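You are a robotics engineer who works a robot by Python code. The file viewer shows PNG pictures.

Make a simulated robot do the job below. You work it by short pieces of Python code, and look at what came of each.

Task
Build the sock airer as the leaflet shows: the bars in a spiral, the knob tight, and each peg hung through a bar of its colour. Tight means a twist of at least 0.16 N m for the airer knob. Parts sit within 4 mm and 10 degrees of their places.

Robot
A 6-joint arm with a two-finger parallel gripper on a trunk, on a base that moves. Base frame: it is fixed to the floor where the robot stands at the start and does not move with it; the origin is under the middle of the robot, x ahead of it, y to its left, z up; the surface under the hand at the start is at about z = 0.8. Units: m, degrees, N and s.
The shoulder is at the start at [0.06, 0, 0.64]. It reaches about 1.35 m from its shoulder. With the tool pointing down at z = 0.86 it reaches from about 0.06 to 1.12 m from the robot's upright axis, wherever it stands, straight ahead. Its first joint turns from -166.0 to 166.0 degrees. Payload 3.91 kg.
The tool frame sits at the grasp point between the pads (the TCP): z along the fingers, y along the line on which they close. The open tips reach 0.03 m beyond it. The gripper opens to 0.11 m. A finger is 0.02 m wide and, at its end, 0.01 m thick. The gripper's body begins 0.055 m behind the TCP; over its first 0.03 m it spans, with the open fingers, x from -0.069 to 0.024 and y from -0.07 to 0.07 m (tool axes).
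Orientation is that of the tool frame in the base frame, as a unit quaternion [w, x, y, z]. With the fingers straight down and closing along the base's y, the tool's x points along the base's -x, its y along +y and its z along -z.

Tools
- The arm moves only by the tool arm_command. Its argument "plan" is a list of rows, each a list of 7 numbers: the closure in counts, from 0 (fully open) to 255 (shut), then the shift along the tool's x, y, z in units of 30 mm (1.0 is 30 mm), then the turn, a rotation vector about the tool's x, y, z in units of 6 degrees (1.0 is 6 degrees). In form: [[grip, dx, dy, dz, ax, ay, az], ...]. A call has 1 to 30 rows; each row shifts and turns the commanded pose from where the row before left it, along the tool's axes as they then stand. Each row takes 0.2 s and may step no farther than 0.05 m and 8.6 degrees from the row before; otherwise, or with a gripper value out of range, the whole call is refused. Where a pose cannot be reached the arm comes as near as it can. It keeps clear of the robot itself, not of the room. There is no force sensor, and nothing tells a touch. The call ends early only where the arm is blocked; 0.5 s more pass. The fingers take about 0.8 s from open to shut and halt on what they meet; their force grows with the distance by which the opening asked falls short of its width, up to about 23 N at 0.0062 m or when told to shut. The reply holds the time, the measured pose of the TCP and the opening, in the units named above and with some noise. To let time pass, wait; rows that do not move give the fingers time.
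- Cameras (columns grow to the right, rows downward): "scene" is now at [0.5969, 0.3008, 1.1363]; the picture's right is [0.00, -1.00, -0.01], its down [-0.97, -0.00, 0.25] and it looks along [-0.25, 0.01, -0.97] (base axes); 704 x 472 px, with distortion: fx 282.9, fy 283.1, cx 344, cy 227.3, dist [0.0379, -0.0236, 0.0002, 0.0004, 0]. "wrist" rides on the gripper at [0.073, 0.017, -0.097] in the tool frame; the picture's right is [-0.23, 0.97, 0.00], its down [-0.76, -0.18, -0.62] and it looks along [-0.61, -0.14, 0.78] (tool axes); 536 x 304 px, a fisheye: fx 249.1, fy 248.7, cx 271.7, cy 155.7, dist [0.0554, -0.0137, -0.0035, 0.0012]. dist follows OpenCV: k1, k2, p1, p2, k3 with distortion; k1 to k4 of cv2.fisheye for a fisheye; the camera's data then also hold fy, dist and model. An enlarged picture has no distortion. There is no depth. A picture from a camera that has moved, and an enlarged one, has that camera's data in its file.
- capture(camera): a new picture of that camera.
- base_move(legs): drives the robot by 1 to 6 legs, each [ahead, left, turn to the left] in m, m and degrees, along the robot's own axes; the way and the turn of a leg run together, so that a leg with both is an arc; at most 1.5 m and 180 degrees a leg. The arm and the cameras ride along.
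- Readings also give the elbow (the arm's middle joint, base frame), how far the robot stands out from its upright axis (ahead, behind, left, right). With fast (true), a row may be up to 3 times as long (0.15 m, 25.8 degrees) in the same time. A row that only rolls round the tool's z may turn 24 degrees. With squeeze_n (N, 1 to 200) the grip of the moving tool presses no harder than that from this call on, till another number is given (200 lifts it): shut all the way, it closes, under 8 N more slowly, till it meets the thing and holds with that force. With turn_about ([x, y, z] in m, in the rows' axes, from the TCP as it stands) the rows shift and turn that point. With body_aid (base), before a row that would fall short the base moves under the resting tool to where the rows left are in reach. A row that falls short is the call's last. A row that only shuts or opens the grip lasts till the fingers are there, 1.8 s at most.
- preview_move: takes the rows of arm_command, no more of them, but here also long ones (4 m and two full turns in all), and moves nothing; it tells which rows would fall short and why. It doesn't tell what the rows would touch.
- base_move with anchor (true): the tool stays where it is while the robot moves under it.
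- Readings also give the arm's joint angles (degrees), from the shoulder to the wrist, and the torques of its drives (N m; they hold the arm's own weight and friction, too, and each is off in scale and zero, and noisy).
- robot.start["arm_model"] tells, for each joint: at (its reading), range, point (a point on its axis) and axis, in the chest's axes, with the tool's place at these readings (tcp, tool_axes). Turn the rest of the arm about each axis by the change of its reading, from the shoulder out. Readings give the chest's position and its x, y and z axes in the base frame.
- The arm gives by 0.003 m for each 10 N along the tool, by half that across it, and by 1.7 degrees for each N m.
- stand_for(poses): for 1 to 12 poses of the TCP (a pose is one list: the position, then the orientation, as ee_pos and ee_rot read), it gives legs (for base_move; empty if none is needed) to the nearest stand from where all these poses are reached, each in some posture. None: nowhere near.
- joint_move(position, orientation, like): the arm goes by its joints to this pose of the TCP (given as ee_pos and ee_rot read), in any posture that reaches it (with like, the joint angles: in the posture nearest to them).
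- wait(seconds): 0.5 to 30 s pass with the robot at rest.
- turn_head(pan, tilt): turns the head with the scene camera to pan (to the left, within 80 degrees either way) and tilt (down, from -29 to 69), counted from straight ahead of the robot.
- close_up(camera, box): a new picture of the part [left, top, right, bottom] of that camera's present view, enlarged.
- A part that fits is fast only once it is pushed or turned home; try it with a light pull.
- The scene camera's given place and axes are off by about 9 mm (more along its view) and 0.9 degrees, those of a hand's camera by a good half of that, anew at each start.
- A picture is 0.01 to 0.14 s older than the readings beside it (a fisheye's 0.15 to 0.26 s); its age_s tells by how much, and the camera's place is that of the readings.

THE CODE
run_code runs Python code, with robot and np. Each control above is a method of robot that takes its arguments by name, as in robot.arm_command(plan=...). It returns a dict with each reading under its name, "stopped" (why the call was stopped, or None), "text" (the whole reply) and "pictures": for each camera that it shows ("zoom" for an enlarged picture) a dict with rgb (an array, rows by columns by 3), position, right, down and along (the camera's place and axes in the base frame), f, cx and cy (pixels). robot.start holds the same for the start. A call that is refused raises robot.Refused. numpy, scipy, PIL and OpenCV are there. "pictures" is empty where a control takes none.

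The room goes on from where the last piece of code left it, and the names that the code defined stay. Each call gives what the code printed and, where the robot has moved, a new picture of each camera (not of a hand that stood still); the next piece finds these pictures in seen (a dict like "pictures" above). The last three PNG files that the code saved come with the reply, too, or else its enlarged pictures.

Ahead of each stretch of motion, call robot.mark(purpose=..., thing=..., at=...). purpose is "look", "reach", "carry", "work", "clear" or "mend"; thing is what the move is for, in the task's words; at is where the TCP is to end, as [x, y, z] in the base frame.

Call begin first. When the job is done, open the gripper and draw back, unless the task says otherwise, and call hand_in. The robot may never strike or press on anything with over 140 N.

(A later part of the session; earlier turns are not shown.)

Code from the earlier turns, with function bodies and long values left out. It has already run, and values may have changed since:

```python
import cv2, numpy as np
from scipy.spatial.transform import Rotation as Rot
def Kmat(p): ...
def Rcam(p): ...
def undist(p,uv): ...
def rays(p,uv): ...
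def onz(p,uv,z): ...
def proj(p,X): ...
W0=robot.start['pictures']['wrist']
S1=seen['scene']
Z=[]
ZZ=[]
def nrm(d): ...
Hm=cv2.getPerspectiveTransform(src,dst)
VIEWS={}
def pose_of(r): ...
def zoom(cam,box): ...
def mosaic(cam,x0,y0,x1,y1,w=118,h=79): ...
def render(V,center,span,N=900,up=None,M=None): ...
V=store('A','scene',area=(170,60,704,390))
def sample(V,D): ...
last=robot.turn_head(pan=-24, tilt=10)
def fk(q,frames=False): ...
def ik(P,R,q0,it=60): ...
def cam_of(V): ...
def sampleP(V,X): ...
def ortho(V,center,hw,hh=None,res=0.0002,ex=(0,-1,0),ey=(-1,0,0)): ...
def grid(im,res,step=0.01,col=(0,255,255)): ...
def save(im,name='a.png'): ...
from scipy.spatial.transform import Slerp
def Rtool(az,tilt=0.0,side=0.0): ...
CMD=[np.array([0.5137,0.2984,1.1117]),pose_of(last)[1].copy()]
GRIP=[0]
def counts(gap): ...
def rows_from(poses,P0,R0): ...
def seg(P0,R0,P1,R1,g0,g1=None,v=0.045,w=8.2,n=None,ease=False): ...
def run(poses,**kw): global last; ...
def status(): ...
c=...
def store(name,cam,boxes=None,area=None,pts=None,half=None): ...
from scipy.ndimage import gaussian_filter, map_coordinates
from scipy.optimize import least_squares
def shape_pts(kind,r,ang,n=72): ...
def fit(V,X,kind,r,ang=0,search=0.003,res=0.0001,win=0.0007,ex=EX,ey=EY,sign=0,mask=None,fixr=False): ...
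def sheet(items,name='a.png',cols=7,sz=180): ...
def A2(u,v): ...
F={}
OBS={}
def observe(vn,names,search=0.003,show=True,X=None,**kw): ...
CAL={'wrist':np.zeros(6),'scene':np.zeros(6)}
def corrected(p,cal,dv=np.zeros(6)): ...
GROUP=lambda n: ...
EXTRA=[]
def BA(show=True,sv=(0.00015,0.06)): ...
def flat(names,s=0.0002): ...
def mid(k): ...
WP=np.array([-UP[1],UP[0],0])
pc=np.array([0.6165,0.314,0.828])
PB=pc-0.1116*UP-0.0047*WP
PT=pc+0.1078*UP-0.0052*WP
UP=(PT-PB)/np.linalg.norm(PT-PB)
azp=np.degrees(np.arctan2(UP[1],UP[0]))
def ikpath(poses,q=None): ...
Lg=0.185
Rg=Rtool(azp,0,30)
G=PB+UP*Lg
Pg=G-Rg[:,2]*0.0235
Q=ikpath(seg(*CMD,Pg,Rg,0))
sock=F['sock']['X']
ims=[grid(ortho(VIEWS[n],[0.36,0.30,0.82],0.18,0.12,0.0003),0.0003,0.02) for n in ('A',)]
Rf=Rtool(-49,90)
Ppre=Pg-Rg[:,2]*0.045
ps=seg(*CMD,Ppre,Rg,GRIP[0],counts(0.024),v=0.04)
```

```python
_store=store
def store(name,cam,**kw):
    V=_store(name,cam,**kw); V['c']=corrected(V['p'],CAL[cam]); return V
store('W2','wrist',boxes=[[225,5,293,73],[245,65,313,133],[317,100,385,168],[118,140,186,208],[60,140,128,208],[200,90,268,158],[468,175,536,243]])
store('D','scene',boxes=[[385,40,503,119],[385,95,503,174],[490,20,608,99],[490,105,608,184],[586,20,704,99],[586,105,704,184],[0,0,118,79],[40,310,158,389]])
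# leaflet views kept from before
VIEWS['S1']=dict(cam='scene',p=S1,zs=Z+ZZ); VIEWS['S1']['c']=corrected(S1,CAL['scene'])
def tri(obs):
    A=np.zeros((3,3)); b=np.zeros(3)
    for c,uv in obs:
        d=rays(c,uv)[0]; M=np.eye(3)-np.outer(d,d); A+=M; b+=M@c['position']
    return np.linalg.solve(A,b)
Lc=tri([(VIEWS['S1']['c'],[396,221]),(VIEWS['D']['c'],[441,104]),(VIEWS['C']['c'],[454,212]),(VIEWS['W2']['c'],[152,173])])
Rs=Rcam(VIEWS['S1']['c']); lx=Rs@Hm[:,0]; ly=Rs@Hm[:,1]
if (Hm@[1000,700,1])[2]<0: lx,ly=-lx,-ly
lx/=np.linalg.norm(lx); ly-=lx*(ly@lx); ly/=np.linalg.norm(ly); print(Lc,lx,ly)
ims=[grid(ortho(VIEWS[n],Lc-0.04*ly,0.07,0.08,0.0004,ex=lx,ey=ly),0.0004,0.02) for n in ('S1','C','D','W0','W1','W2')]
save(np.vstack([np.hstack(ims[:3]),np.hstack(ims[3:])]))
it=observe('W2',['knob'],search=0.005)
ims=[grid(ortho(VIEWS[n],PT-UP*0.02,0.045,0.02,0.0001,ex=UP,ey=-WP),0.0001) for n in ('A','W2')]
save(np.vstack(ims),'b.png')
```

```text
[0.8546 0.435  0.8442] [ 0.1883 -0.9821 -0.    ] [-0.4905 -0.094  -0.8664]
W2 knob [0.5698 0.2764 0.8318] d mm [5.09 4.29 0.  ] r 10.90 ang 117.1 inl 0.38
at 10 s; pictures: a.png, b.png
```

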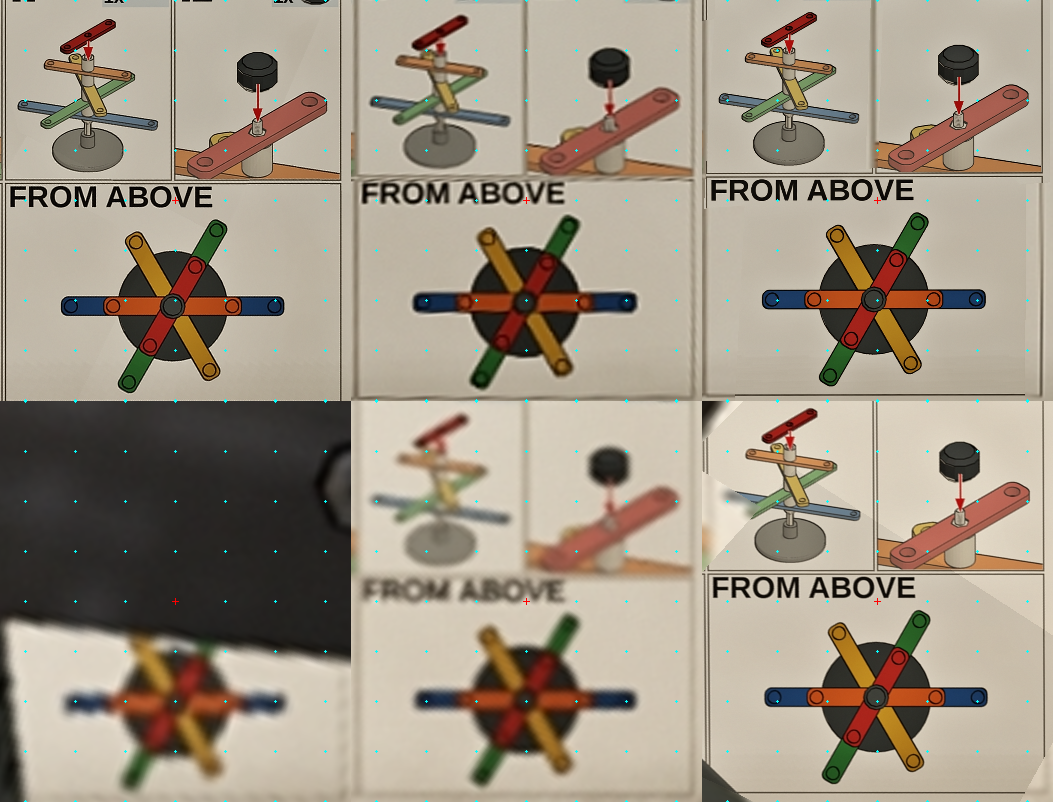

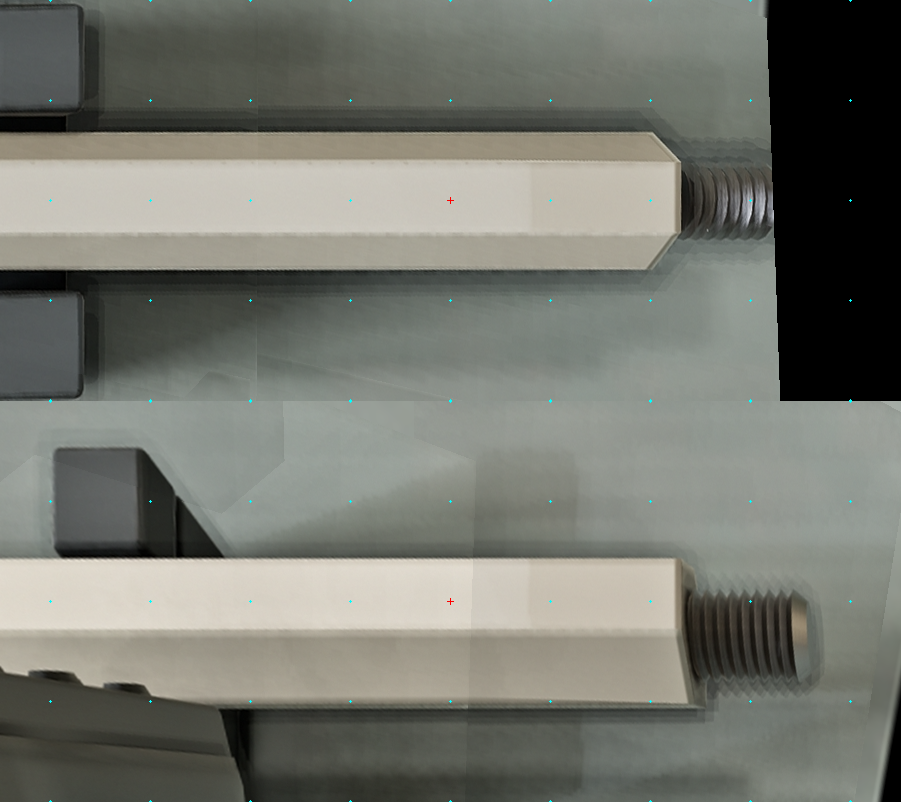

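```python
def addobs(vn,n,Xf,sig=0.0001):
    cam=cam_of(VIEWS[vn]); d=(np.asarray(Xf)-cam['position'])@Rcam(cam)
    OBS[vn,n]=dict(n=d[:2]/d[2],inl=1.0,sig=sig,X=np.asarray(Xf))
    if n not in F: F[n]=dict(X=np.array(Xf,float),kind='p',r=0.001,grp='hole')
def gray(im): 
    g=im.astype(np.float32).mean(-1); return gaussian_filter(g,1.0)-gaussian_filter(g,8)
def match(ref,vn,X,ex,ey,half=0.008,search=0.007,res=0.0002):
    T=gray(ortho(VIEWS[ref],X,half,half,res,ex,ey)); I=gray(ortho(VIEWS[vn],X,half+search,half+search,res,ex,ey))
    m=cv2.matchTemplate(I,T,cv2.TM_CCOEFF_NORMED); j,i=np.unravel_index(m.argmax(),m.shape)
    if not(0<i<m.shape[1]-1 and 0<j<m.shape[0]-1): return None,0
    di=0.5*(m[j,i-1]-m[j,i+1])/(m[j,i-1]-2*m[j,i]+m[j,i+1]); dj=0.5*(m[j-1,i]-m[j+1,i])/(m[j-1,i]-2*m[j,i]+m[j+1,i])
    c=(m.shape[0]-1)/2
    return X+(i+di-c)*res*ex+(j+dj-c)*res*ey, m.max()
LP={'L1':(-0.040,0),'L2':(0.040,0),'L3':(0.016,-0.028),'L4':(-0.018,0.028),'L5':(0.032,-0.094),'L6':(-0.036,-0.104),'L7':(-0.04,-0.044),'L8':(0.014,-0.06)}
for n,(a,b) in LP.items():
    X=Lc+a*lx+b*ly; addobs('D',n,X); s=n
    for vn in ('S1','W2','C','W1'):
        Xf,sc=match('D',vn,X,lx,ly)
        s+=f' | {vn} {sc:.2f}'
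        if sc>0.6:
            addobs(vn,n,Xf,0.0001 if vn in('S1','W2') else 0.0003); s+=f' {((Xf-X)@lx*1000):.1f},{((Xf-X)@ly*1000):.1f}'
    print(s)
Xe=PT+[0,0,0.006]; Xb=PB+[0,0,0.006]
ims=[grid(ortho(VIEWS[n],Xe,0.012,0.012,0.00008,ex=UP,ey=-WP),0.00008,0.004) for n in ('A','B','C','W0','W2')]
ims2=[grid(ortho(VIEWS[n],Xb,0.012,0.012,0.00008,ex=UP,ey=-WP),0.00008,0.004) for n in ('A','C','W0','W1')]+[ims[0]*0]
save(np.vstack([np.hstack(ims),np.hstack(ims2)]))
save(it[0][1],'b.png')
```

```text
L1 | S1 0.99 0.4,2.6 | W2 0.99 1.0,-1.4 | C 0.87 0.9,1.3 | W1 0.63 1.7,-0.3
L2 | S1 0.99 0.2,2.8 | W2 0.99 0.7,-1.2 | C 0.86 0.8,1.3 | W1 0.66 0.4,-0.1
L3 | S1 0.97 0.3,2.9 | W2 0.96 0.7,-1.2 | C 0.87 0.8,1.2 | W1 0.65 0.7,0.2
L4 | S1 0.98 0.4,2.6 | W2 0.98 1.2,-1.4 | C 0.86 0.9,1.1 | W1 0.62 1.2,-0.5
L5 | S1 0.89 0.3,2.9 | W2 0.89 0.4,-1.6 | C 0.82 0.7,1.3 | W1 0.62 0.8,0.4
L6 | S1 0.96 0.3,2.7 | W2 0.94 0.2,-1.9 | C 0.89 0.8,1.2 | W1 0.58
L7 | S1 0.98 0.4,2.6 | W2 0.96 0.7,-1.5 | C 0.87 0.9,1.2 | W1 0.50
L8 | S1 0.97 0.4,2.8 | W2 0.96 0.6,-1.4 | C 0.79 0.8,1.3 | W1 0.39
at 10 s; pictures: a.png, b.png
```

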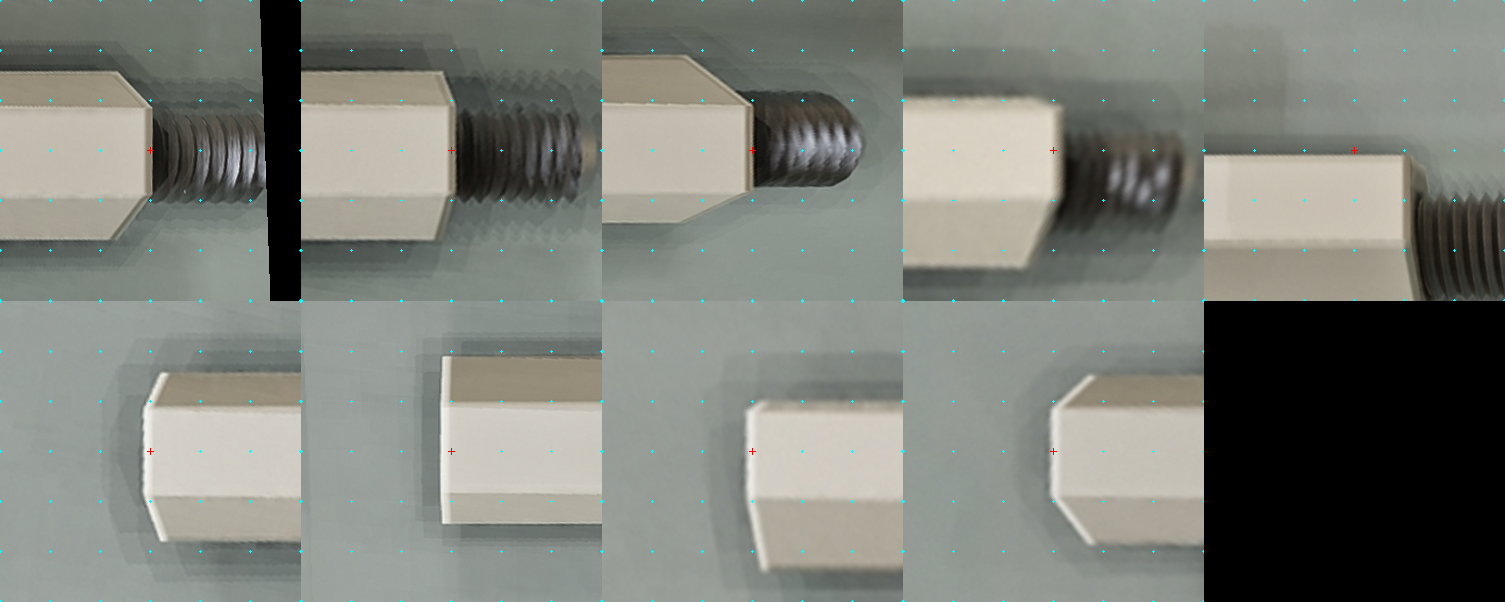

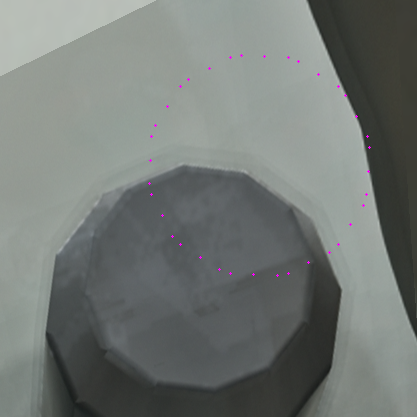

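```python
def px2X(X0,u,v,c=150,res=0.00008,ex=None,ey=None): return X0+(u-c)*res*ex+(v-c)*res*ey
for vn,(u,v) in dict(A=(151.5,150.5),B=(153.5,149),C=(151,147),W0=(158,154),W2=(205,198)).items(): addobs(vn,'pT',px2X(Xe,u,v,ex=UP,ey=-WP),0.00012)
for vn,(u,v) in dict(A=(144.5,150),C=(141,148.5),W0=(145,154),W1=(148,151)).items(): addobs(vn,'pB',px2X(Xb,u,v,ex=UP,ey=-WP),0.00015)
it=observe('W2',['knob'],X={'knob':F['knob']['X']+[-0.0008,-0.007,0]},search=0.0015)
EXTRA.append(flat(['pT','pB']))
BA()
```

```text
W2 knob [0.5638 0.2653 0.8318] d mm [-0.89 -6.82  0.  ] r 10.92 ang 112.4 inl 0.56
wrist dt mm [3.71 2.46 8.32] +- [0.42 0.52 0.5 ] dw deg [-0.109 -0.101 -0.13 ] +- [0.076 0.08  0.076]
scene dt mm [-5.34  7.88 10.78] +- [0.31 0.41 0.47] dw deg [0.532 0.401 0.201] +- [0.07  0.068 0.083]
rms ray mm 0.228  radius 0.048  cost 73.1 n 86
large [(('B', 'knob'), np.float64(0.65)), (('W0', 's3'), np.float64(0.43)), (('W1', 'yH'), np.float64(0.32)), (('C', 'L1'), np.float64(0.35)), (('W1', 'L1'), np.float64(1.08)), (('C', 'L2'), np.float64(0.44)), (('W1', 'L2'), np.float64(0.36)), (('C', 'L4'), np.float64(0.34)), (('W1', 'L4'), np.float64(0.73)), (('B', 'pT'), np.float64(0.31)), (('W0', 'pB'), np.float64(0.43))]
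 view A [ 0.09  0.09 -0.2 ] [-0.028  0.03   0.001]
 view B [ 0.24 -0.29  0.27] [0.098 0.023 0.022]
 view C [-0.18  0.12 -0.09] [-0.001  0.056  0.103]
 view D [-0.06  0.06  0.04] [-0.105 -0.007 -0.046]
 view S1 [-0.07 -0.02  0.01] [ 0.047 -0.102 -0.067]
 view W0 [ 0.17 -0.08 -0.21] [ 0.063  0.001 -0.049]
 view W1 [-0.16 -0.07  0.1 ] [-0.006 -0.13  -0.04 ]
 view W2 [0.   0.18 0.09] [-0.059  0.119  0.106]
  L1 [0.8471 0.474  0.8431] sd [0.7  0.58 0.76] r 1.00
  L2 [0.8619 0.3959 0.8434] sd [0.71 0.46 0.73] r 1.00
  L3 [0.8709 0.4219 0.8675] sd [0.73 0.5  0.71] r 1.00
  L4 [0.8377 0.4499 0.819 ] sd [0.68 0.53 0.78] r 1.00
  L5 [0.9057 0.4125 0.9244] sd [0.8  0.54 0.66] r 1.00
  L6 [0.8981 0.4799 0.9329] sd [0.83 0.65 0.68] r 1.00
  L7 [0.8684 0.4782 0.8811] sd [0.75 0.6  0.72] r 1.00
  L8 [0.886  0.4269 0.8951] sd [0.76 0.53 0.69] r 1.00
  bH [0.4037 0.5757 0.8236] sd [0.6  0.67 0.85] r 6.32
  bL [0.3791 0.704  0.8236] sd [0.77 0.97 0.86] r 6.16
  bR [0.4282 0.4473 0.8236] sd [0.5  0.45 0.86] r 6.16
  gH [0.5739 0.634  0.8111] sd [0.45 0.77 0.9 ] r 6.32
  gL [0.5523 0.7448 0.8111] sd [0.59 1.06 0.92] r 6.16
  gR [0.5955 0.5232 0.8112] sd [0.34 0.52 0.89] r 6.16
  knob [0.5652 0.2714 0.8264] sd [0.33 0.31 0.71] r 11.18
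  oH [0.3585 0.5696 0.8235] sd [0.69 0.69 0.85] r 6.32
  oL [0.3442 0.6446 0.8236] sd [0.79 0.87 0.86] r 6.16
  oR [0.3728 0.4946 0.8235] sd [0.63 0.55 0.86] r 6.16
  pB [0.5913 0.4245 0.8285] sd [0.3  0.35 0.74] r 1.00
  pT [0.6332 0.2056 0.8285] sd [0.41 0.32 0.71] r 1.00
  rH [0.4676 0.5897 0.8236] sd [0.5  0.66 0.85] r 6.32
  rL [0.4566 0.6469 0.8236] sd [0.58 0.8  0.86] r 6.16
  rR [0.4786 0.5324 0.8236] sd [0.45 0.55 0.86] r 6.16
  s1 [0.4154 0.7026 0.8323] sd [0.79 1.26 1.1 ] r 7.37
  s2 [0.3702 0.4329 0.8323] sd [0.77 0.54 1.07] r 7.37
  s3 [ 0.6659 -0.026   0.8324] sd [0.78 1.16 1.08] r 7.37
  sock [0.4217 0.2694 0.8508] sd [0.55 0.4  1.09] r 6.32
  yH [0.5206 0.6027 0.8236] sd [0.44 0.65 0.83] r 6.32
  yL [0.5028 0.6955 0.8235] sd [0.56 0.89 0.86] r 6.16
  yR [0.5385 0.5098 0.8236] sd [0.35 0.46 0.82] r 6.16
at 10 s; pictures: none, as the robot has not moved
```

```python
for k in list(OBS):
    if k[1][0]=='L' and k[0] in ('W1','C'): del OBS[k]
    elif k[1]=='knob': OBS[k]['sig']=0.0003
BA(False,sv=(0.0002,0.08))
PB=F['pB']['X']-[0,0,0.006]; PT=F['pT']['X']-[0,0,0.006]; LPOST=np.linalg.norm(PT-PB); UP=(PT-PB)/LPOST; azp=np.degrees(np.arctan2(UP[1],UP[0])); print(PB,PT,LPOST,azp)
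# tool pose at full precision from the wrist camera's data
MW=None
def tool_from(p):
    R=Rcam(p); U,_,Vt=np.linalg.svd(R); R=U@Vt
    Rt=R@MW[1].T; return np.asarray(p['position'])-Rt@MW[0],Rt
ts=[];rs=[]
for v in ('W0','W1','W2'):
    P,R=VIEWS[v]['pose']; p=VIEWS[v]['p']; ts.append(R.T@(p['position']-P)); rs.append(R.T@Rcam(p))
MW=(np.mean(ts,0),Rot.from_matrix(rs).mean().as_matrix()); print(np.array(ts),MW[1])
def now():
    p=last['pictures'].get('wrist') or robot.capture(camera='wrist')['pictures']['wrist']
    return np.array(last['ee_pos']),tool_from(p)[1]
def err():
    P,R=now(); return P-CMD[0],R@CMD[1].T
def comp(P,R,e=None):
    e=e or err(); return np.asarray(P)-e[0],e[1].T@R
def status():
    P,R=now()
    print('t',last['time_s'],'pos',P,'err mm',((P-CMD[0])*1000).round(2),'rot err',Rot.from_matrix(R@CMD[1].T).as_rotvec(degrees=True).round(2),'gap',last['finger_gap'])
    print('  q',last['joint angles'],'tau',last['joint torques'],'out',last['stands out'])
Lg=0.188
Rg=Rtool(azp,0,30); G=PB+UP*Lg; Pg=G-Rg[:,2]*0.0235
print('target',Pg,'in tool',now()[1].T@(Pg-now()[0]))
Pc,Rc_=comp(Pg,Rg)
robot.mark(purpose='reach', thing='post', at=Pg.tolist())
ps=seg(*CMD,Pc-Rg[:,2]*0.008,Rc_,GRIP[0],v=0.022)+[(Pc,Rc_,GRIP[0])]
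run(ps); print('off target',(now()[0]-Pg)*1000)
```

```text
wrist dt mm [4.29 1.61 8.08] +- [0.53 0.65 0.69] dw deg [-0.208 -0.175 -0.144] +- [0.096 0.097 0.101]
scene dt mm [-5.29  7.53 11.12] +- [0.37 0.51 0.66] dw deg [0.51  0.396 0.177] +- [0.089 0.09  0.11 ]
rms ray mm 0.127  radius 0.050  cost 42.1 n 73
large [(('B', 'knob'), np.float64(0.54)), (('W2', 'L6'), np.float64(0.32))]
[0.5912 0.4247 0.8217] [0.6333 0.2055 0.8217] 0.22326296187545652 -79.11548212570445
[[ 0.0734  0.0174 -0.0979]
 [ 0.0727  0.0186 -0.0975]
 [ 0.0735  0.0178 -0.0985]] [[-0.2277 -0.7616 -0.6067]
 [ 0.9737 -0.1782 -0.1417]
 [-0.0002 -0.623   0.7822]]
target [0.6151 0.2379 0.842 ] in tool [0.0018 0.0037 0.052 ]
t 11.1 pos [0.6135 0.2382 0.8432] err mm [-0.84  0.78  2.83] rot err [ 0.08 -0.31  0.03] gap 0.0238
  q [-26.0, -5.1, 0.0, 122.7, -14.6, 33.8, -64.6] tau [1.83, -19.21, 0.31, -15.84, -0.06, -1.05, -0.07] out [0.649, 0.305, 0.353, 0.305]
off target [-1.6361  0.332   1.151 ]
at 11 s; pictures: scene, wrist
```

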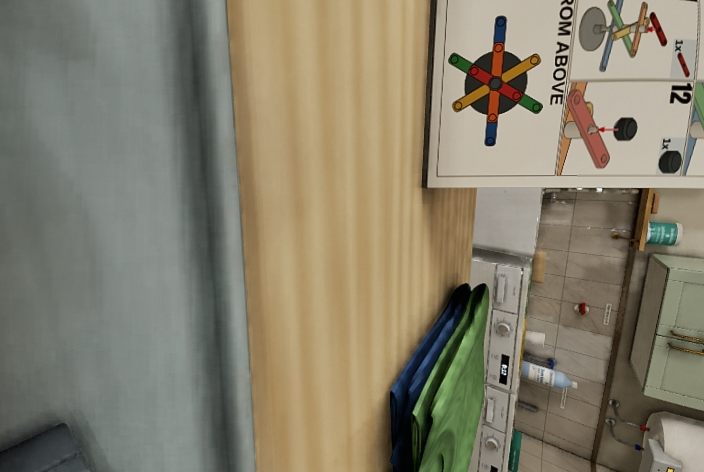

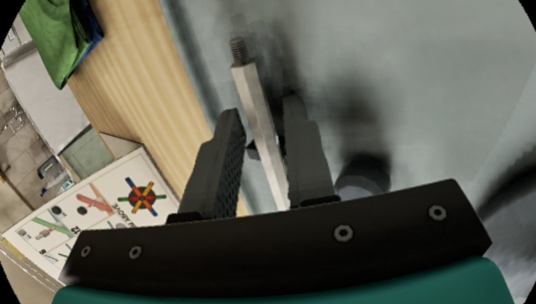

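```python
p0=last['pictures']['wrist']; r=robot.capture(camera='wrist'); p1=r['pictures']['wrist']
print(r['text'],r['taken'])
for p in (p0,seen['wrist'],p1): print(p['position'],p['along'],p['right'],p['age_s'])
print('from last', np.array(last['ee_pos']), now()[1].T@(p0['position']-last['ee_pos']))
V=store('W3','wrist',boxes=[[205,25,273,93],[200,85,268,153],[255,80,323,148],[235,135,303,203]])
c=render(V,Pg+Rg[:,2]*0.02+UP*0.01,0.42,900)
im=c['rgb'].copy()
P,R=now()
for s in (-1,1):
    for x in (-0.01,0.01):
        u,v=proj(V['p'],P+R@[x,s*0.0119,0.03]) 
cc=dict(c); 
def drawpts(V,c,X,col=(255,0,255)):
    cam=cam_of(V); D=((np.atleast_2d(X)-cam['position'])@Rcam(cam))@Rcam(V['p']).T
    for u,v in np.atleast_2d(proj(c,c['position']+D)): cv2.drawMarker(c['rgb'],(int(round(u)),int(round(v))),col,cv2.MARKER_CROSS,9,1)
drawpts(V,c,[P+R@[x,s*0.0119,0.03] for s in (-1,1) for x in (-0.01,0.01)])
drawpts(V,c,[F['pT']['X']],(255,0,0))
save(c['rgb'])
```

```text
Traceback (most recent call last):
  File "code24", line 2, in <module>
    p0=last['pictures']['wrist']; r=robot.capture(camera='wrist'); p1=r['pictures']['wrist']
       ~~~~~~~~~~~~~~~~^^^^^^^^^
KeyError: 'wrist'
at 11 s; pictures: none, as the robot has not moved
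```

```python
r=robot.capture(camera='wrist'); p1=r['pictures']['wrist']
print(r['text'],r['taken'])
for p in (seen['wrist'],p1): print(p['position'],p['along'],p['right'],p['age_s'])
print('from last', np.array(last['ee_pos']), now()[1].T@(p1['position']-last['ee_pos']))
print('start', pose_of(robot.start)[1].T@(W0['position']-robot.start['ee_pos']), pose_of(robot.start)[1].T@Rcam(W0))
V=store('W3','wrist',boxes=[[205,25,273,93],[200,85,268,153],[255,80,323,148],[235,135,303,203]])
c=render(V,Pg+Rg[:,2]*0.02+UP*0.01,0.42,900)
P,R=now()
def drawpts(V,c,X,col=(255,0,255)):
    cam=cam_of(V); D=((np.atleast_2d(X)-cam['position'])@Rcam(cam))@Rcam(V['p']).T
    for u,v in np.atleast_2d(proj(c,c['position']+D)): cv2.drawMarker(c['rgb'],(int(round(u)),int(round(v))),col,cv2.MARKER_CROSS,9,1)
drawpts(V,c,[P+R@[x,s*0.0119,0.03] for s in (-1,1) for x in (-0.01,0.01)])
drawpts(V,c,[F['pT']['X']],(255,0,0))
save(c['rgb'])
```

```text
taken 
[0.5638 0.1536 0.9196] [ 0.3987  0.6887 -0.6055] [-0.8667  0.0673 -0.4942] 0.197
[0.5638 0.1536 0.9196] [ 0.3987  0.6887 -0.6055] [-0.8667  0.0673 -0.4942] 0.197
from last [0.6135 0.2382 0.8432] [ 0.0744  0.017  -0.0982]
start [ 0.0733  0.0173 -0.0979] [[-0.2252 -0.7624 -0.6067]
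 [ 0.9743 -0.1764 -0.1401]
 [-0.0001 -0.6227  0.7825]]
at 11 s; pictures: a.png
```

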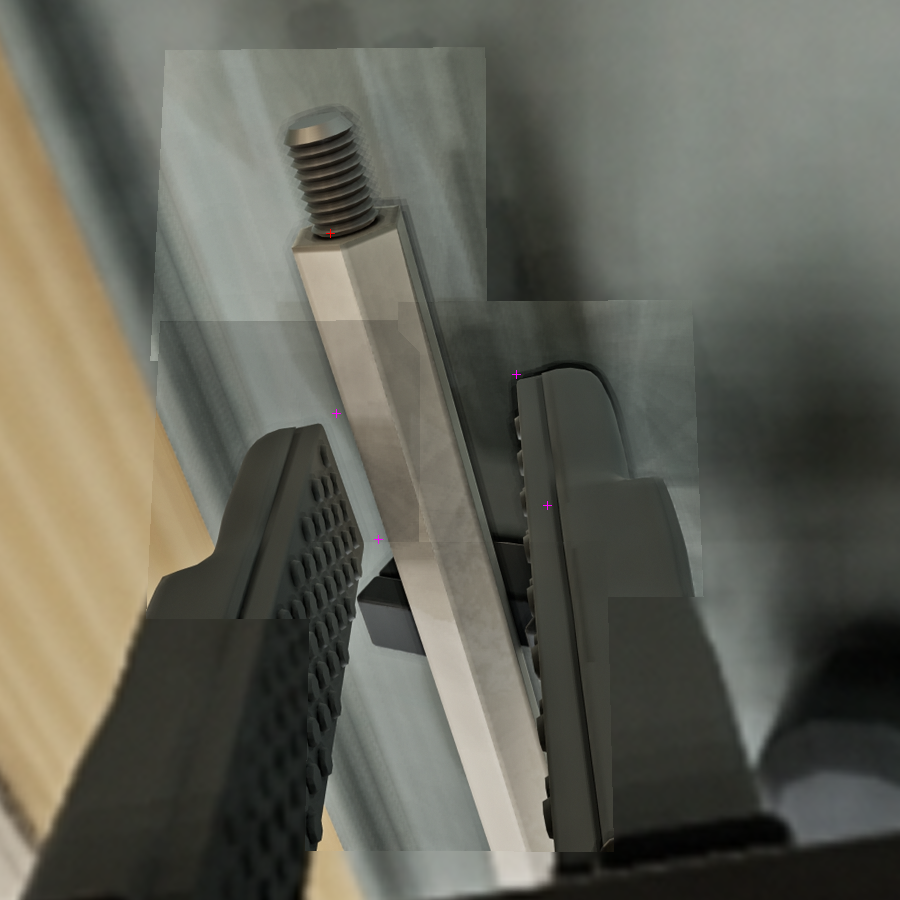

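```python
for i in range(2):
    last=robot.wait(seconds=0.5)
    p=robot.capture(camera='wrist')['pictures']['wrist']; P,R=pose_of(last)
    print(last['time_s'],P,last['ee_rot'],p['position'],p['along'],p['right'],R.T@(p['position']-P),last['joint torques'])
z=zoom('wrist',[205,25,273,93]); z0=VIEWS['W3']['zs'][0]
print(cv2.phaseCorrelate(gray(z0['rgb']),gray(z['rgb'])),z['f'])
```

```text
11.6 [0.6136 0.2381 0.8432] [-0.199, 0.743, -0.616, 0.169] [0.564  0.1535 0.9196] [ 0.3975  0.6895 -0.6054] [-0.8674  0.0672 -0.493 ] [ 0.0745  0.0172 -0.098 ] [1.62, -19.32, 0.68, -15.68, -0.02, -0.93, -0.06]
12.1 [0.6136 0.2381 0.8432] [-0.199, 0.743, -0.616, 0.169] [0.5641 0.1535 0.9196] [ 0.3972  0.6895 -0.6056] [-0.8676  0.067  -0.4927] [ 0.0745  0.0172 -0.098 ] [1.61, -19.58, 0.49, -15.59, -0.05, -1.06, -0.09]
((4.288985060924858, 12.130706535348793), 0.007597851746693887) 1638.2
at 12 s; pictures: scene, wrist, 158_zoom.png
```

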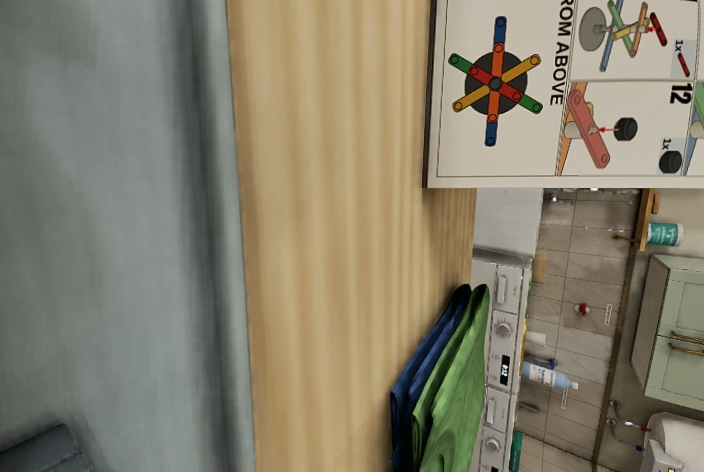

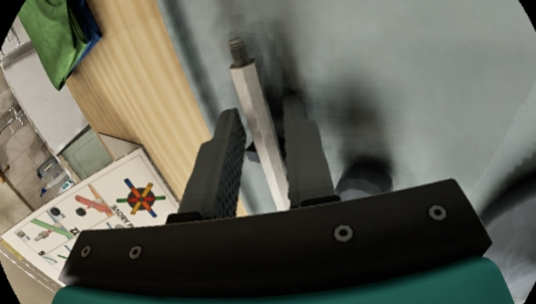

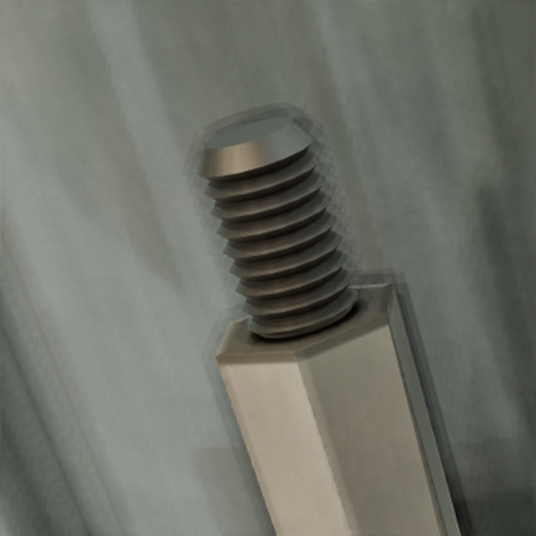

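```python
print(z0['f'],z0['cx'],z0['cy'],z['f'],z['cx'],z['cy'])
def shift(a,b,box):
    x0,y0,x1,y1=box; T=gray(a)[y0:y1,x0:x1]; m=cv2.matchTemplate(gray(b),T,cv2.TM_CCOEFF_NORMED); j,i=np.unravel_index(m.argmax(),m.shape)
    di=0.5*(m[j,i-1]-m[j,i+1])/(m[j,i-1]-2*m[j,i]+m[j,i+1]); dj=0.5*(m[j-1,i]-m[j+1,i])/(m[j-1,i]-2*m[j,i]+m[j+1,i])
    return i+di-x0,j+dj-y0,m.max()
print(shift(z0['rgb'],z['rgb'],(180,90,420,400)))
for s,w in (('B','W0'),('C','W1'),('D','W2')):
    a=VIEWS[s]['p']; b=VIEWS[w]['p']; P,R=VIEWS[s]['pose']
    print(s,Rcam(b).T@(a['position']-b['position']),Rot.from_matrix(Rcam(b).T@Rcam(a)).as_rotvec(degrees=True),'vs ee',R.T@(a['position']-P), 'base diff',(b['position']-Rcam(b)@MW[1].T@np.array([0.073,0.017,-0.097])-P)*1000)
a=seen['scene']; b=seen['wrist']; P,R=pose_of(last)
print('now',Rcam(b).T@(a['position']-b['position']),Rot.from_matrix(Rcam(b).T@Rcam(a)).as_rotvec(degrees=True),'vs ee',R.T@(a['position']-P),'base diff',(b['position']-Rcam(b)@MW[1].T@np.array([0.073,0.017,-0.097])-P)*1000)
V=store('W3','wrist',boxes=[[205,25,273,93],[200,85,268,153],[255,80,323,148],[135,160,203,228]])
V=store('E','scene',boxes=[[440,20,558,99],[440,80,558,159],[555,0,673,79],[555,95,673,174]])
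for n in LP:
    X=F[n]['X']; s=n
    for vn in ('E','W3'):
        Xf,sc=match('D',vn,X,lx,ly); s+=f' | {vn} {sc:.2f}'
        if sc>0.88: addobs(vn,n,Xf); s+=f' {((Xf-X)@lx*1000):.1f},{((Xf-X)@ly*1000):.1f}'
    print(s)
Xe=F['pT']['X'].copy()
save(grid(ortho(VIEWS['W3'],Xe,0.012,0.012,0.00004,ex=UP,ey=-WP),0.00004,0.004))
```

```text
1638.2 507.1 956.1 1638.2 507.1 956.1
(np.float64(-3.4081871509552), np.float64(6.013415575027466), np.float32(0.8527361))
B [-0.0207  0.0961  0.1582] [-28.4102 -61.9396 146.5799] vs ee [-0.0912 -0.042  -0.0341] base diff [-0.3272  0.4611  0.9015]
C [-0.0211  0.0971  0.1582] [-28.3846 -61.8867 146.6253] vs ee [-0.0923 -0.0419 -0.0342] base diff [-1.525  -0.0136  0.4299]
D [-0.0212  0.0967  0.1595] [-28.3141 -61.9779 146.5458] vs ee [-0.092  -0.0428 -0.0339] base diff [-1.2367 -0.8319  0.8504]
now [-0.0202  0.097   0.1596] [-28.1801 -61.9958 146.587 ] vs ee [-0.0917 -0.0426 -0.034 ] base diff [-0.3141 -1.3882  1.0177]
L1 | E 0.96 -1.1,0.2 | W3 0.97 -0.4,-1.1
L2 | E 0.99 -0.9,0.2 | W3 0.67
L3 | E 0.98 -0.8,0.2 | W3 0.58
L4 | E 0.98 -0.9,0.2 | W3 0.98 -0.4,-1.2
L5 | E 0.91 -0.8,0.4 | W3 0.54
L6 | E 0.97 -0.8,0.3 | W3 0.20
L7 | E 0.98 -0.8,0.2 | W3 0.19
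L8 | E 0.94 -0.7,0.3 | W3 0.38
at 12 s; pictures: a.png
```

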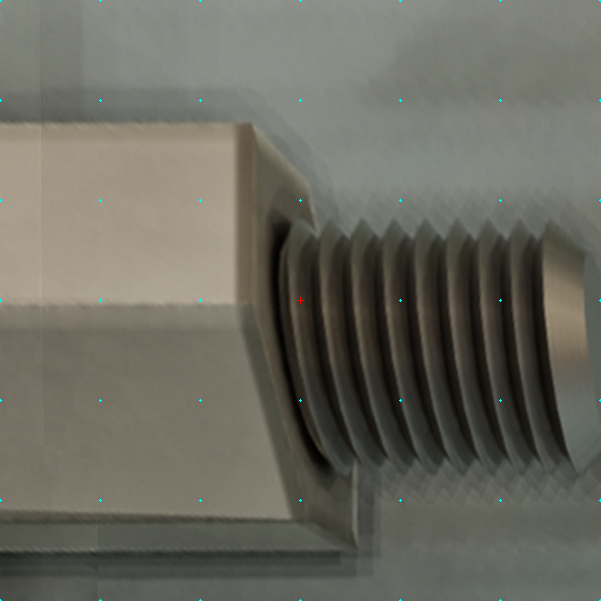

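```python
addobs('W3','pT',px2X(Xe,251,214.5,c=300,res=0.00004,ex=UP,ey=-WP),0.0001)
LOOSE={'W1':12,'W2':12,'C':2,'D':2}
def BA(show=True,sv=(0.0002,0.07)):
    obs=[(k,o) for k,o in OBS.items() if o['inl']>0.45]
    vs=sorted({k[0] for k,_ in obs}); ns=sorted({k[1] for k,_ in obs}); gs=sorted({GROUP(n) for n in ns})
    vi={v:i for i,v in enumerate(vs)}; ni={n:i for i,n in enumerate(ns)}; gi={g:i for i,g in enumerate(gs)}
    x0=np.r_[CAL['wrist'],CAL['scene'],np.zeros(6*len(vs)),np.concatenate([F[n]['X'] for n in ns]),[np.mean([F[n]['r'] for n in ns if GROUP(n)==g and F[n]['kind']!='p'] or [0.001]) for g in gs]]
    a=12; b=a+6*len(vs); c=b+3*len(ns)
    oi=np.array([vi[k[0]] for k,_ in obs]); oj=np.array([ni[k[1]] for k,_ in obs]); og=np.array([gi[GROUP(k[1])] for k,_ in obs])
    on=np.array([o['n'] for _,o in obs]); od=np.c_[on,np.ones(len(on))]; od/=np.linalg.norm(od,axis=1,keepdims=True)
    rho=np.array([o.get('rho',0) for _,o in obs]); sg=np.array([o.get('sig',0.00008 if o['inl']>0.8 else 0.00016) for _,o in obs])
    P0=np.array([VIEWS[v]['p']['position'] for v in vs]); R0=Rot.from_matrix([Rcam(VIEWS[v]['p']) for v in vs]); isw=np.array([VIEWS[v]['cam']=='wrist' for v in vs])
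    svv=np.where(isw[:,None],np.r_[[sv[0]]*3,[np.radians(sv[1])]*3],np.r_[[sv[0]*1.3]*3,[np.radians(sv[1]*1.3)]*3])*np.array([LOOSE.get(v,1) for v in vs])[:,None]
    X00=x0[b:].copy()
    def parts(x):
        dv=x[a:b].reshape(-1,6); e=dv+np.where(isw[:,None],x[:6],x[6:12])
        Pc=P0+R0.apply(e[:,:3]); Rc=R0*Rot.from_rotvec(e[:,3:]); X=x[b:c].reshape(-1,3)
        d=Rc[oi].inv().apply(X[oj]-Pc[oi]); dist=np.linalg.norm(d,axis=1)
        r1=(d-od*dist[:,None]); r2=np.where(rho>0,(rho*dist-x[c:][og]),0)
        return dv,X,r1,r2,dist
    def res(x):
        dv,X,r1,r2,dist=parts(x); pts=dict(zip(ns,X))
        ex=[np.atleast_1d(f(pts,x[:6],x[6:12])) for f in EXTRA]
        return np.concatenate([(r1/(sg*np.maximum(1,dist/0.25))[:,None]).ravel(),r2/(sg*0.6),(dv/svv).ravel(),x[:3]/0.004,x[3:6]/0.006,x[6:9]/0.007,x[9:12]/0.01,(x[b:]-X00)/0.03]+ex)
    s=least_squares(res,x0,x_scale=0.001,loss='soft_l1',f_scale=2.0)
    x=s.x; cov=np.linalg.inv(s.jac.T@s.jac); sd=np.sqrt(np.diag(cov))
    CAL['wrist']=x[:6].copy(); CAL['scene']=x[6:12].copy()
    dv,X,r1,r2,dist=parts(x)
    for v in VIEWS: VIEWS[v]['c']=corrected(VIEWS[v]['p'],CAL[VIEWS[v]['cam']],dv[vi[v]] if v in vi else np.zeros(6))
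    for n in ns: F[n]['X']=X[ni[n]].copy(); F[n]['r']=x[c+gi[GROUP(n)]] if any(rho[oj==ni[n]]>0) else F[n]['r']; F[n]['sd']=sd[b+3*ni[n]:b+3*ni[n]+3]
    for k,i in (('wrist',0),('scene',6)): print(k,'dt mm',(x[i:i+3]*1000).round(2),'+-',(sd[i:i+3]*1000).round(2),'dw deg',np.degrees(x[i+3:i+6]).round(3),'+-',np.degrees(sd[i+3:i+6]).round(3))
    print('rms ray mm %.3f  radius %.3f  cost %.1f n %d'%(np.sqrt((r1**2).sum(1).mean())*1000,np.sqrt((r2**2).mean())*1000,s.cost,len(obs)))
    bad=[(k,float(round(np.linalg.norm(r)*1000,2))) for (k,_),r in zip(obs,r1) if np.linalg.norm(r)>0.0003]
    if bad: print('large',bad)
    if show:
        for v in vs: print(' view',v,(dv[vi[v],:3]*1000).round(2),np.degrees(dv[vi[v],3:]).round(3))
        for n in (ns if show is True else show): print(' ',n,F[n]['X'].round(4),'sd',(F[n]['sd']*1000).round(2),'r %.2f'%(F[n]['r']*1000))
BA(['pT','pB','sock','gH','bH','s2','knob'])
```

```text
wrist dt mm [6.31 1.38 7.94] +- [0.6  0.76 0.75] dw deg [-0.159 -0.27  -0.115] +- [0.125 0.095 0.102]
scene dt mm [-5.37  7.51 10.99] +- [0.4  0.61 0.63] dw deg [0.477 0.328 0.307] +- [0.089 0.083 0.097]
rms ray mm 0.052  radius 0.049  cost 23.2 n 84
 view A [ 0.    0.04 -0.09] [-0.019  0.011 -0.002]
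 view B [ 0.02 -0.07  0.07] [ 0.04  -0.002 -0.014]
 view C [-0.06 -0.03  0.07] [0.052 0.    0.022]
 view D [-0.1   0.05 -0.01] [0.001 0.037 0.035]
 view E [0.03 0.05 0.04] [-0.03   0.008  0.006]
 view S1 [-0.02 -0.01 -0.02] [ 0.006 -0.019  0.004]
 view W0 [ 0.01 -0.04 -0.02] [ 0.008 -0.043 -0.003]
 view W1 [-2.48 -0.78  0.88] [-0.302 -0.011  0.117]
 view W2 [-3.11  2.18  0.58] [-0.12   0.395  0.418]
 view W3 [0.03 0.04 0.02] [-0.012  0.028 -0.005]
  pT [0.6327 0.2066 0.829 ] sd [0.54 0.39 1.07] r 1.00
  pB [0.5912 0.425  0.829 ] sd [0.49 0.63 1.08] r 1.00
  sock [0.4217 0.2704 0.8511] sd [0.62 0.5  1.35] r 6.31
  gH [0.5742 0.6333 0.8126] sd [0.69 1.27 1.23] r 6.29
  bH [0.4045 0.5757 0.825 ] sd [0.74 1.15 1.15] r 6.29
  s2 [0.3708 0.4336 0.8332] sd [0.86 0.83 1.31] r 7.35
  knob [0.565  0.2725 0.8272] sd [0.46 0.45 1.17] r 11.23
at 12 s; pictures: none, as the robot has not moved
```

```python
PB=F['pB']['X']-[0,0,0.006]; PT=F['pT']['X']-[0,0,0.006]; LPOST=np.linalg.norm(PT-PB); UP=(PT-PB)/LPOST
def now():
    return pose_of(last)
P,R=now(); a=R.T@(PB-P); d=R.T@UP; print('axis in tool at x=0',(a-d*a[0]/d[0])*1000,'L',-a[0]/d[0],d,LPOST)
def hold(n=1,g=None): return [(CMD[0].copy(),CMD[1].copy(),GRIP[0] if g is None else g)]*n
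```

```text
axis in tool at x=0 [ 0.     -0.9226 23.979 ] L 0.18798330554985582 [1.     0.0004 0.0068] 0.2223357321763036
at 12 s; pictures: none, as the robot has not moved
```

```python
robot.mark(purpose='reach', thing='post', at=(P-R[:,1]*0.001).tolist())
ps=[(CMD[0]-R[:,1]*0.001,CMD[1].copy(),GRIP[0])]; ps.append((ps[0][0],ps[0][1],255))
run(ps)
if 0.008<last['finger_gap']<0.0135:
    robot.mark(purpose='carry', thing='post', at=(now()[0]+[0,0,0.045]).tolist())
    run([(CMD[0]+[0,0,h],CMD[1].copy(),255) for h in (0.008,0.025,0.045)])
```

```text
t 12.8 pos [0.6138 0.2382 0.8428] err mm [-1.39  0.61  1.92] rot err [ 0.21 -0.06  0.1 ] gap 0.011
  q [-25.9, -5.0, 0.0, 122.6, -14.1, 33.7, -65.1] tau [0.44, -21.66, 0.33, -16.3, 0.13, -0.89, -0.03] out [0.644, 0.305, 0.353, 0.305]
t 13.9 pos [0.6134 0.2375 0.8874] err mm [-1.79 -0.09  1.52] rot err [ 0.14 -0.15  0.07] gap 0.011
  q [-26.0, -6.6, 0.0, 119.2, -12.7, 38.8, -66.8] tau [0.69, -21.51, 0.42, -17.74, -0.07, -1.2, 0.02] out [0.644, 0.305, 0.353, 0.305]
at 14 s; pictures: scene, wrist
```

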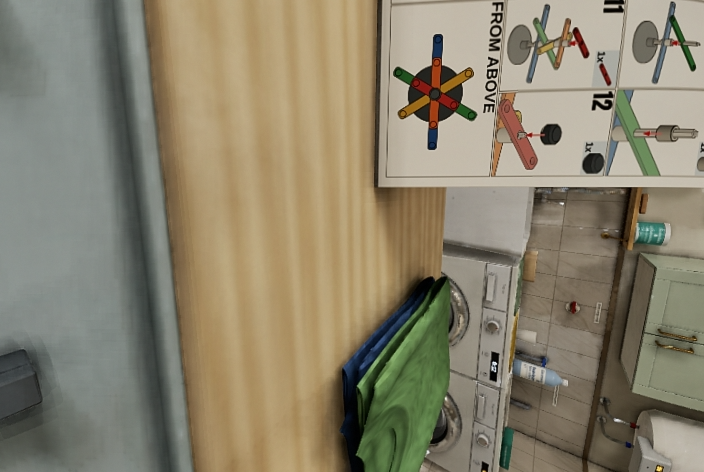

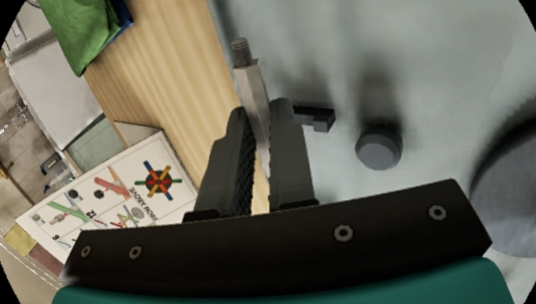

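```python
def seg_about(P0,R0,P1,R1,off,g0,g1=None,v=0.045,w=8.2,bulge=0.0,smooth=True):
    """move so that the tool-fixed point off goes on a straight line (plus an upward bulge)"""
    g1=g0 if g1 is None else g1
    sl=Slerp([0,1],Rot.from_matrix([R0,R1])); A=P0+R0@off; B=P1+R1@off
    for n in range(1,200):
        ts=np.arange(0,n+1)/n
        if smooth and n>3: ts=ts+0.25*ts*(1-ts)*(ts>-1)*1.0
        ps=[(A+(B-A)*t+np.array([0,0,bulge*4*t*(1-t)])-sl(t).as_matrix()@off,sl(t).as_matrix(),g0+(g1-g0)*t) for t in ts]
        if all(np.linalg.norm(b[0]-a[0])<=v and np.degrees(np.linalg.norm(Rot.from_matrix(a[1].T@b[1]).as_rotvec()))<=w for a,b in zip(ps,ps[1:])): return ps[1:]
foot=np.array([-0.188,0,0.0245]); sock=F['sock']['X'].copy()
Rf=Rtool(-48.9,90); Pf=sock+[0,0,0.014]-Rf@foot
ps=seg_about(*CMD,Pf,Rf,foot,255,bulge=0.025)
Q=ikpath(ps); print(len(ps),Q.min(0).round(0),Q.max(0).round(0))
print(np.array([p[0]+p[1]@foot for p in ps]).round(3))
pv=robot.preview_move(plan=rows_from(ps,*CMD))['text']; print(pv)
if pv.startswith('every row'):
    robot.mark(purpose='carry', thing='post', at=Pf.tolist())
    run(ps)
    last=robot.turn_head(pan=-13,tilt=-29); status()
```

```text
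14 [-65. -12.   0. 114. -80.  46. -64.] [-28.  -7.   0. 121. -22. 111. -57.]
[[0.578 0.411 0.872]
 [0.563 0.398 0.878]
 [0.549 0.385 0.883]
 [0.535 0.373 0.887]
 [0.522 0.361 0.889]
 [0.509 0.349 0.889]
 [0.497 0.338 0.889]
 [0.485 0.327 0.888]
 [0.473 0.317 0.886]
 [0.462 0.307 0.883]
 [0.451 0.297 0.879]
 [0.441 0.288 0.875]
 [0.431 0.279 0.87 ]
 [0.422 0.27  0.865]]
every row is in reach
t 17.2 pos [0.404  0.2885 1.0548] err mm [-1.62 -0.4   1.69] rot err [ 0.04 -0.11  0.01] gap 0.0109
  q [-64.9, -7.5, 0.0, 121.2, -80.0, 111.6, -64.2] tau [1.04, -18.87, 0.35, -16.8, -1.2, 0.09, -0.08] out [0.436, 0.305, 0.509, 0.305]
t 18.6 pos [0.4038 0.2889 1.0545] err mm [-1.82 -0.    1.39] rot err [-0.   -0.    0.12] gap 0.0109
  q [-64.9, -7.4, 0.0, 121.2, -80.0, 111.7, -64.1] tau [1.25, -19.16, 0.25, -16.55, -1.2, 0.31, -0.09] out [0.435, 0.305, 0.51, 0.305]
at 19 s; pictures: scene, wrist
```

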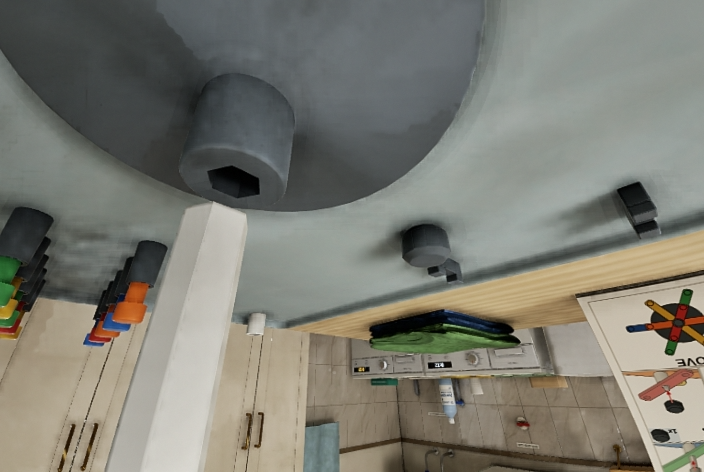

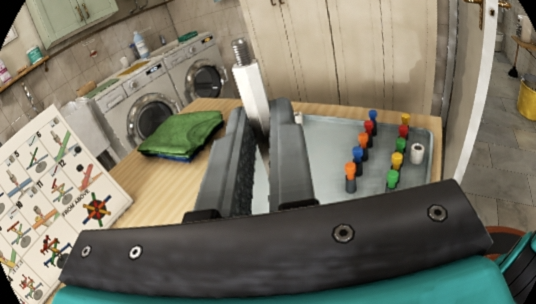

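```python
store('F','scene',boxes=[[172,135,290,214],[160,185,278,264],[135,270,253,349],[100,393,218,472],[370,210,488,289],[200,290,318,369],[586,285,704,364],[586,350,704,429]])
store('W4','wrist',boxes=[[212,30,280,98],[225,80,293,148],[265,85,333,153],[330,135,398,203],[340,100,408,168],[375,105,443,173],[375,135,443,203],[62,172,130,240]])
robot.mark(purpose='look', thing='post and socket', at=now()[0].tolist())
last=robot.turn_head(pan=13,tilt=-29); status()
p=robot.capture(camera='scene')['pictures']['scene']; u,v=proj(corrected(p,CAL['scene']),sock); print(u,v)
store('G','scene',boxes=[[u-59,v-45,u+59,v+34],[u-45,v+5,u+73,v+84],[u-20,270,u+98,349],[u+15,393,u+133,472]])
ims=[render(VIEWS[n],sock+[0,0,0.012],0.3,700,up=[0,0,1])['rgb'] for n in 'FG']
save(np.hstack(ims))
```

```text
t 19.9 pos [0.4038 0.289  1.0545] err mm [-1.82  0.1   1.39] rot err [-0.   -0.    0.12] gap 0.0109
  q [-64.9, -7.4, 0.0, 121.2, -80.0, 111.7, -64.1] tau [1.05, -19.02, 0.42, -16.67, -1.16, 0.29, -0.08] out [0.435, 0.305, 0.51, 0.305]
495.0313008808945 180.3283984069906
at 20 s; pictures: scene, wrist, a.png
```

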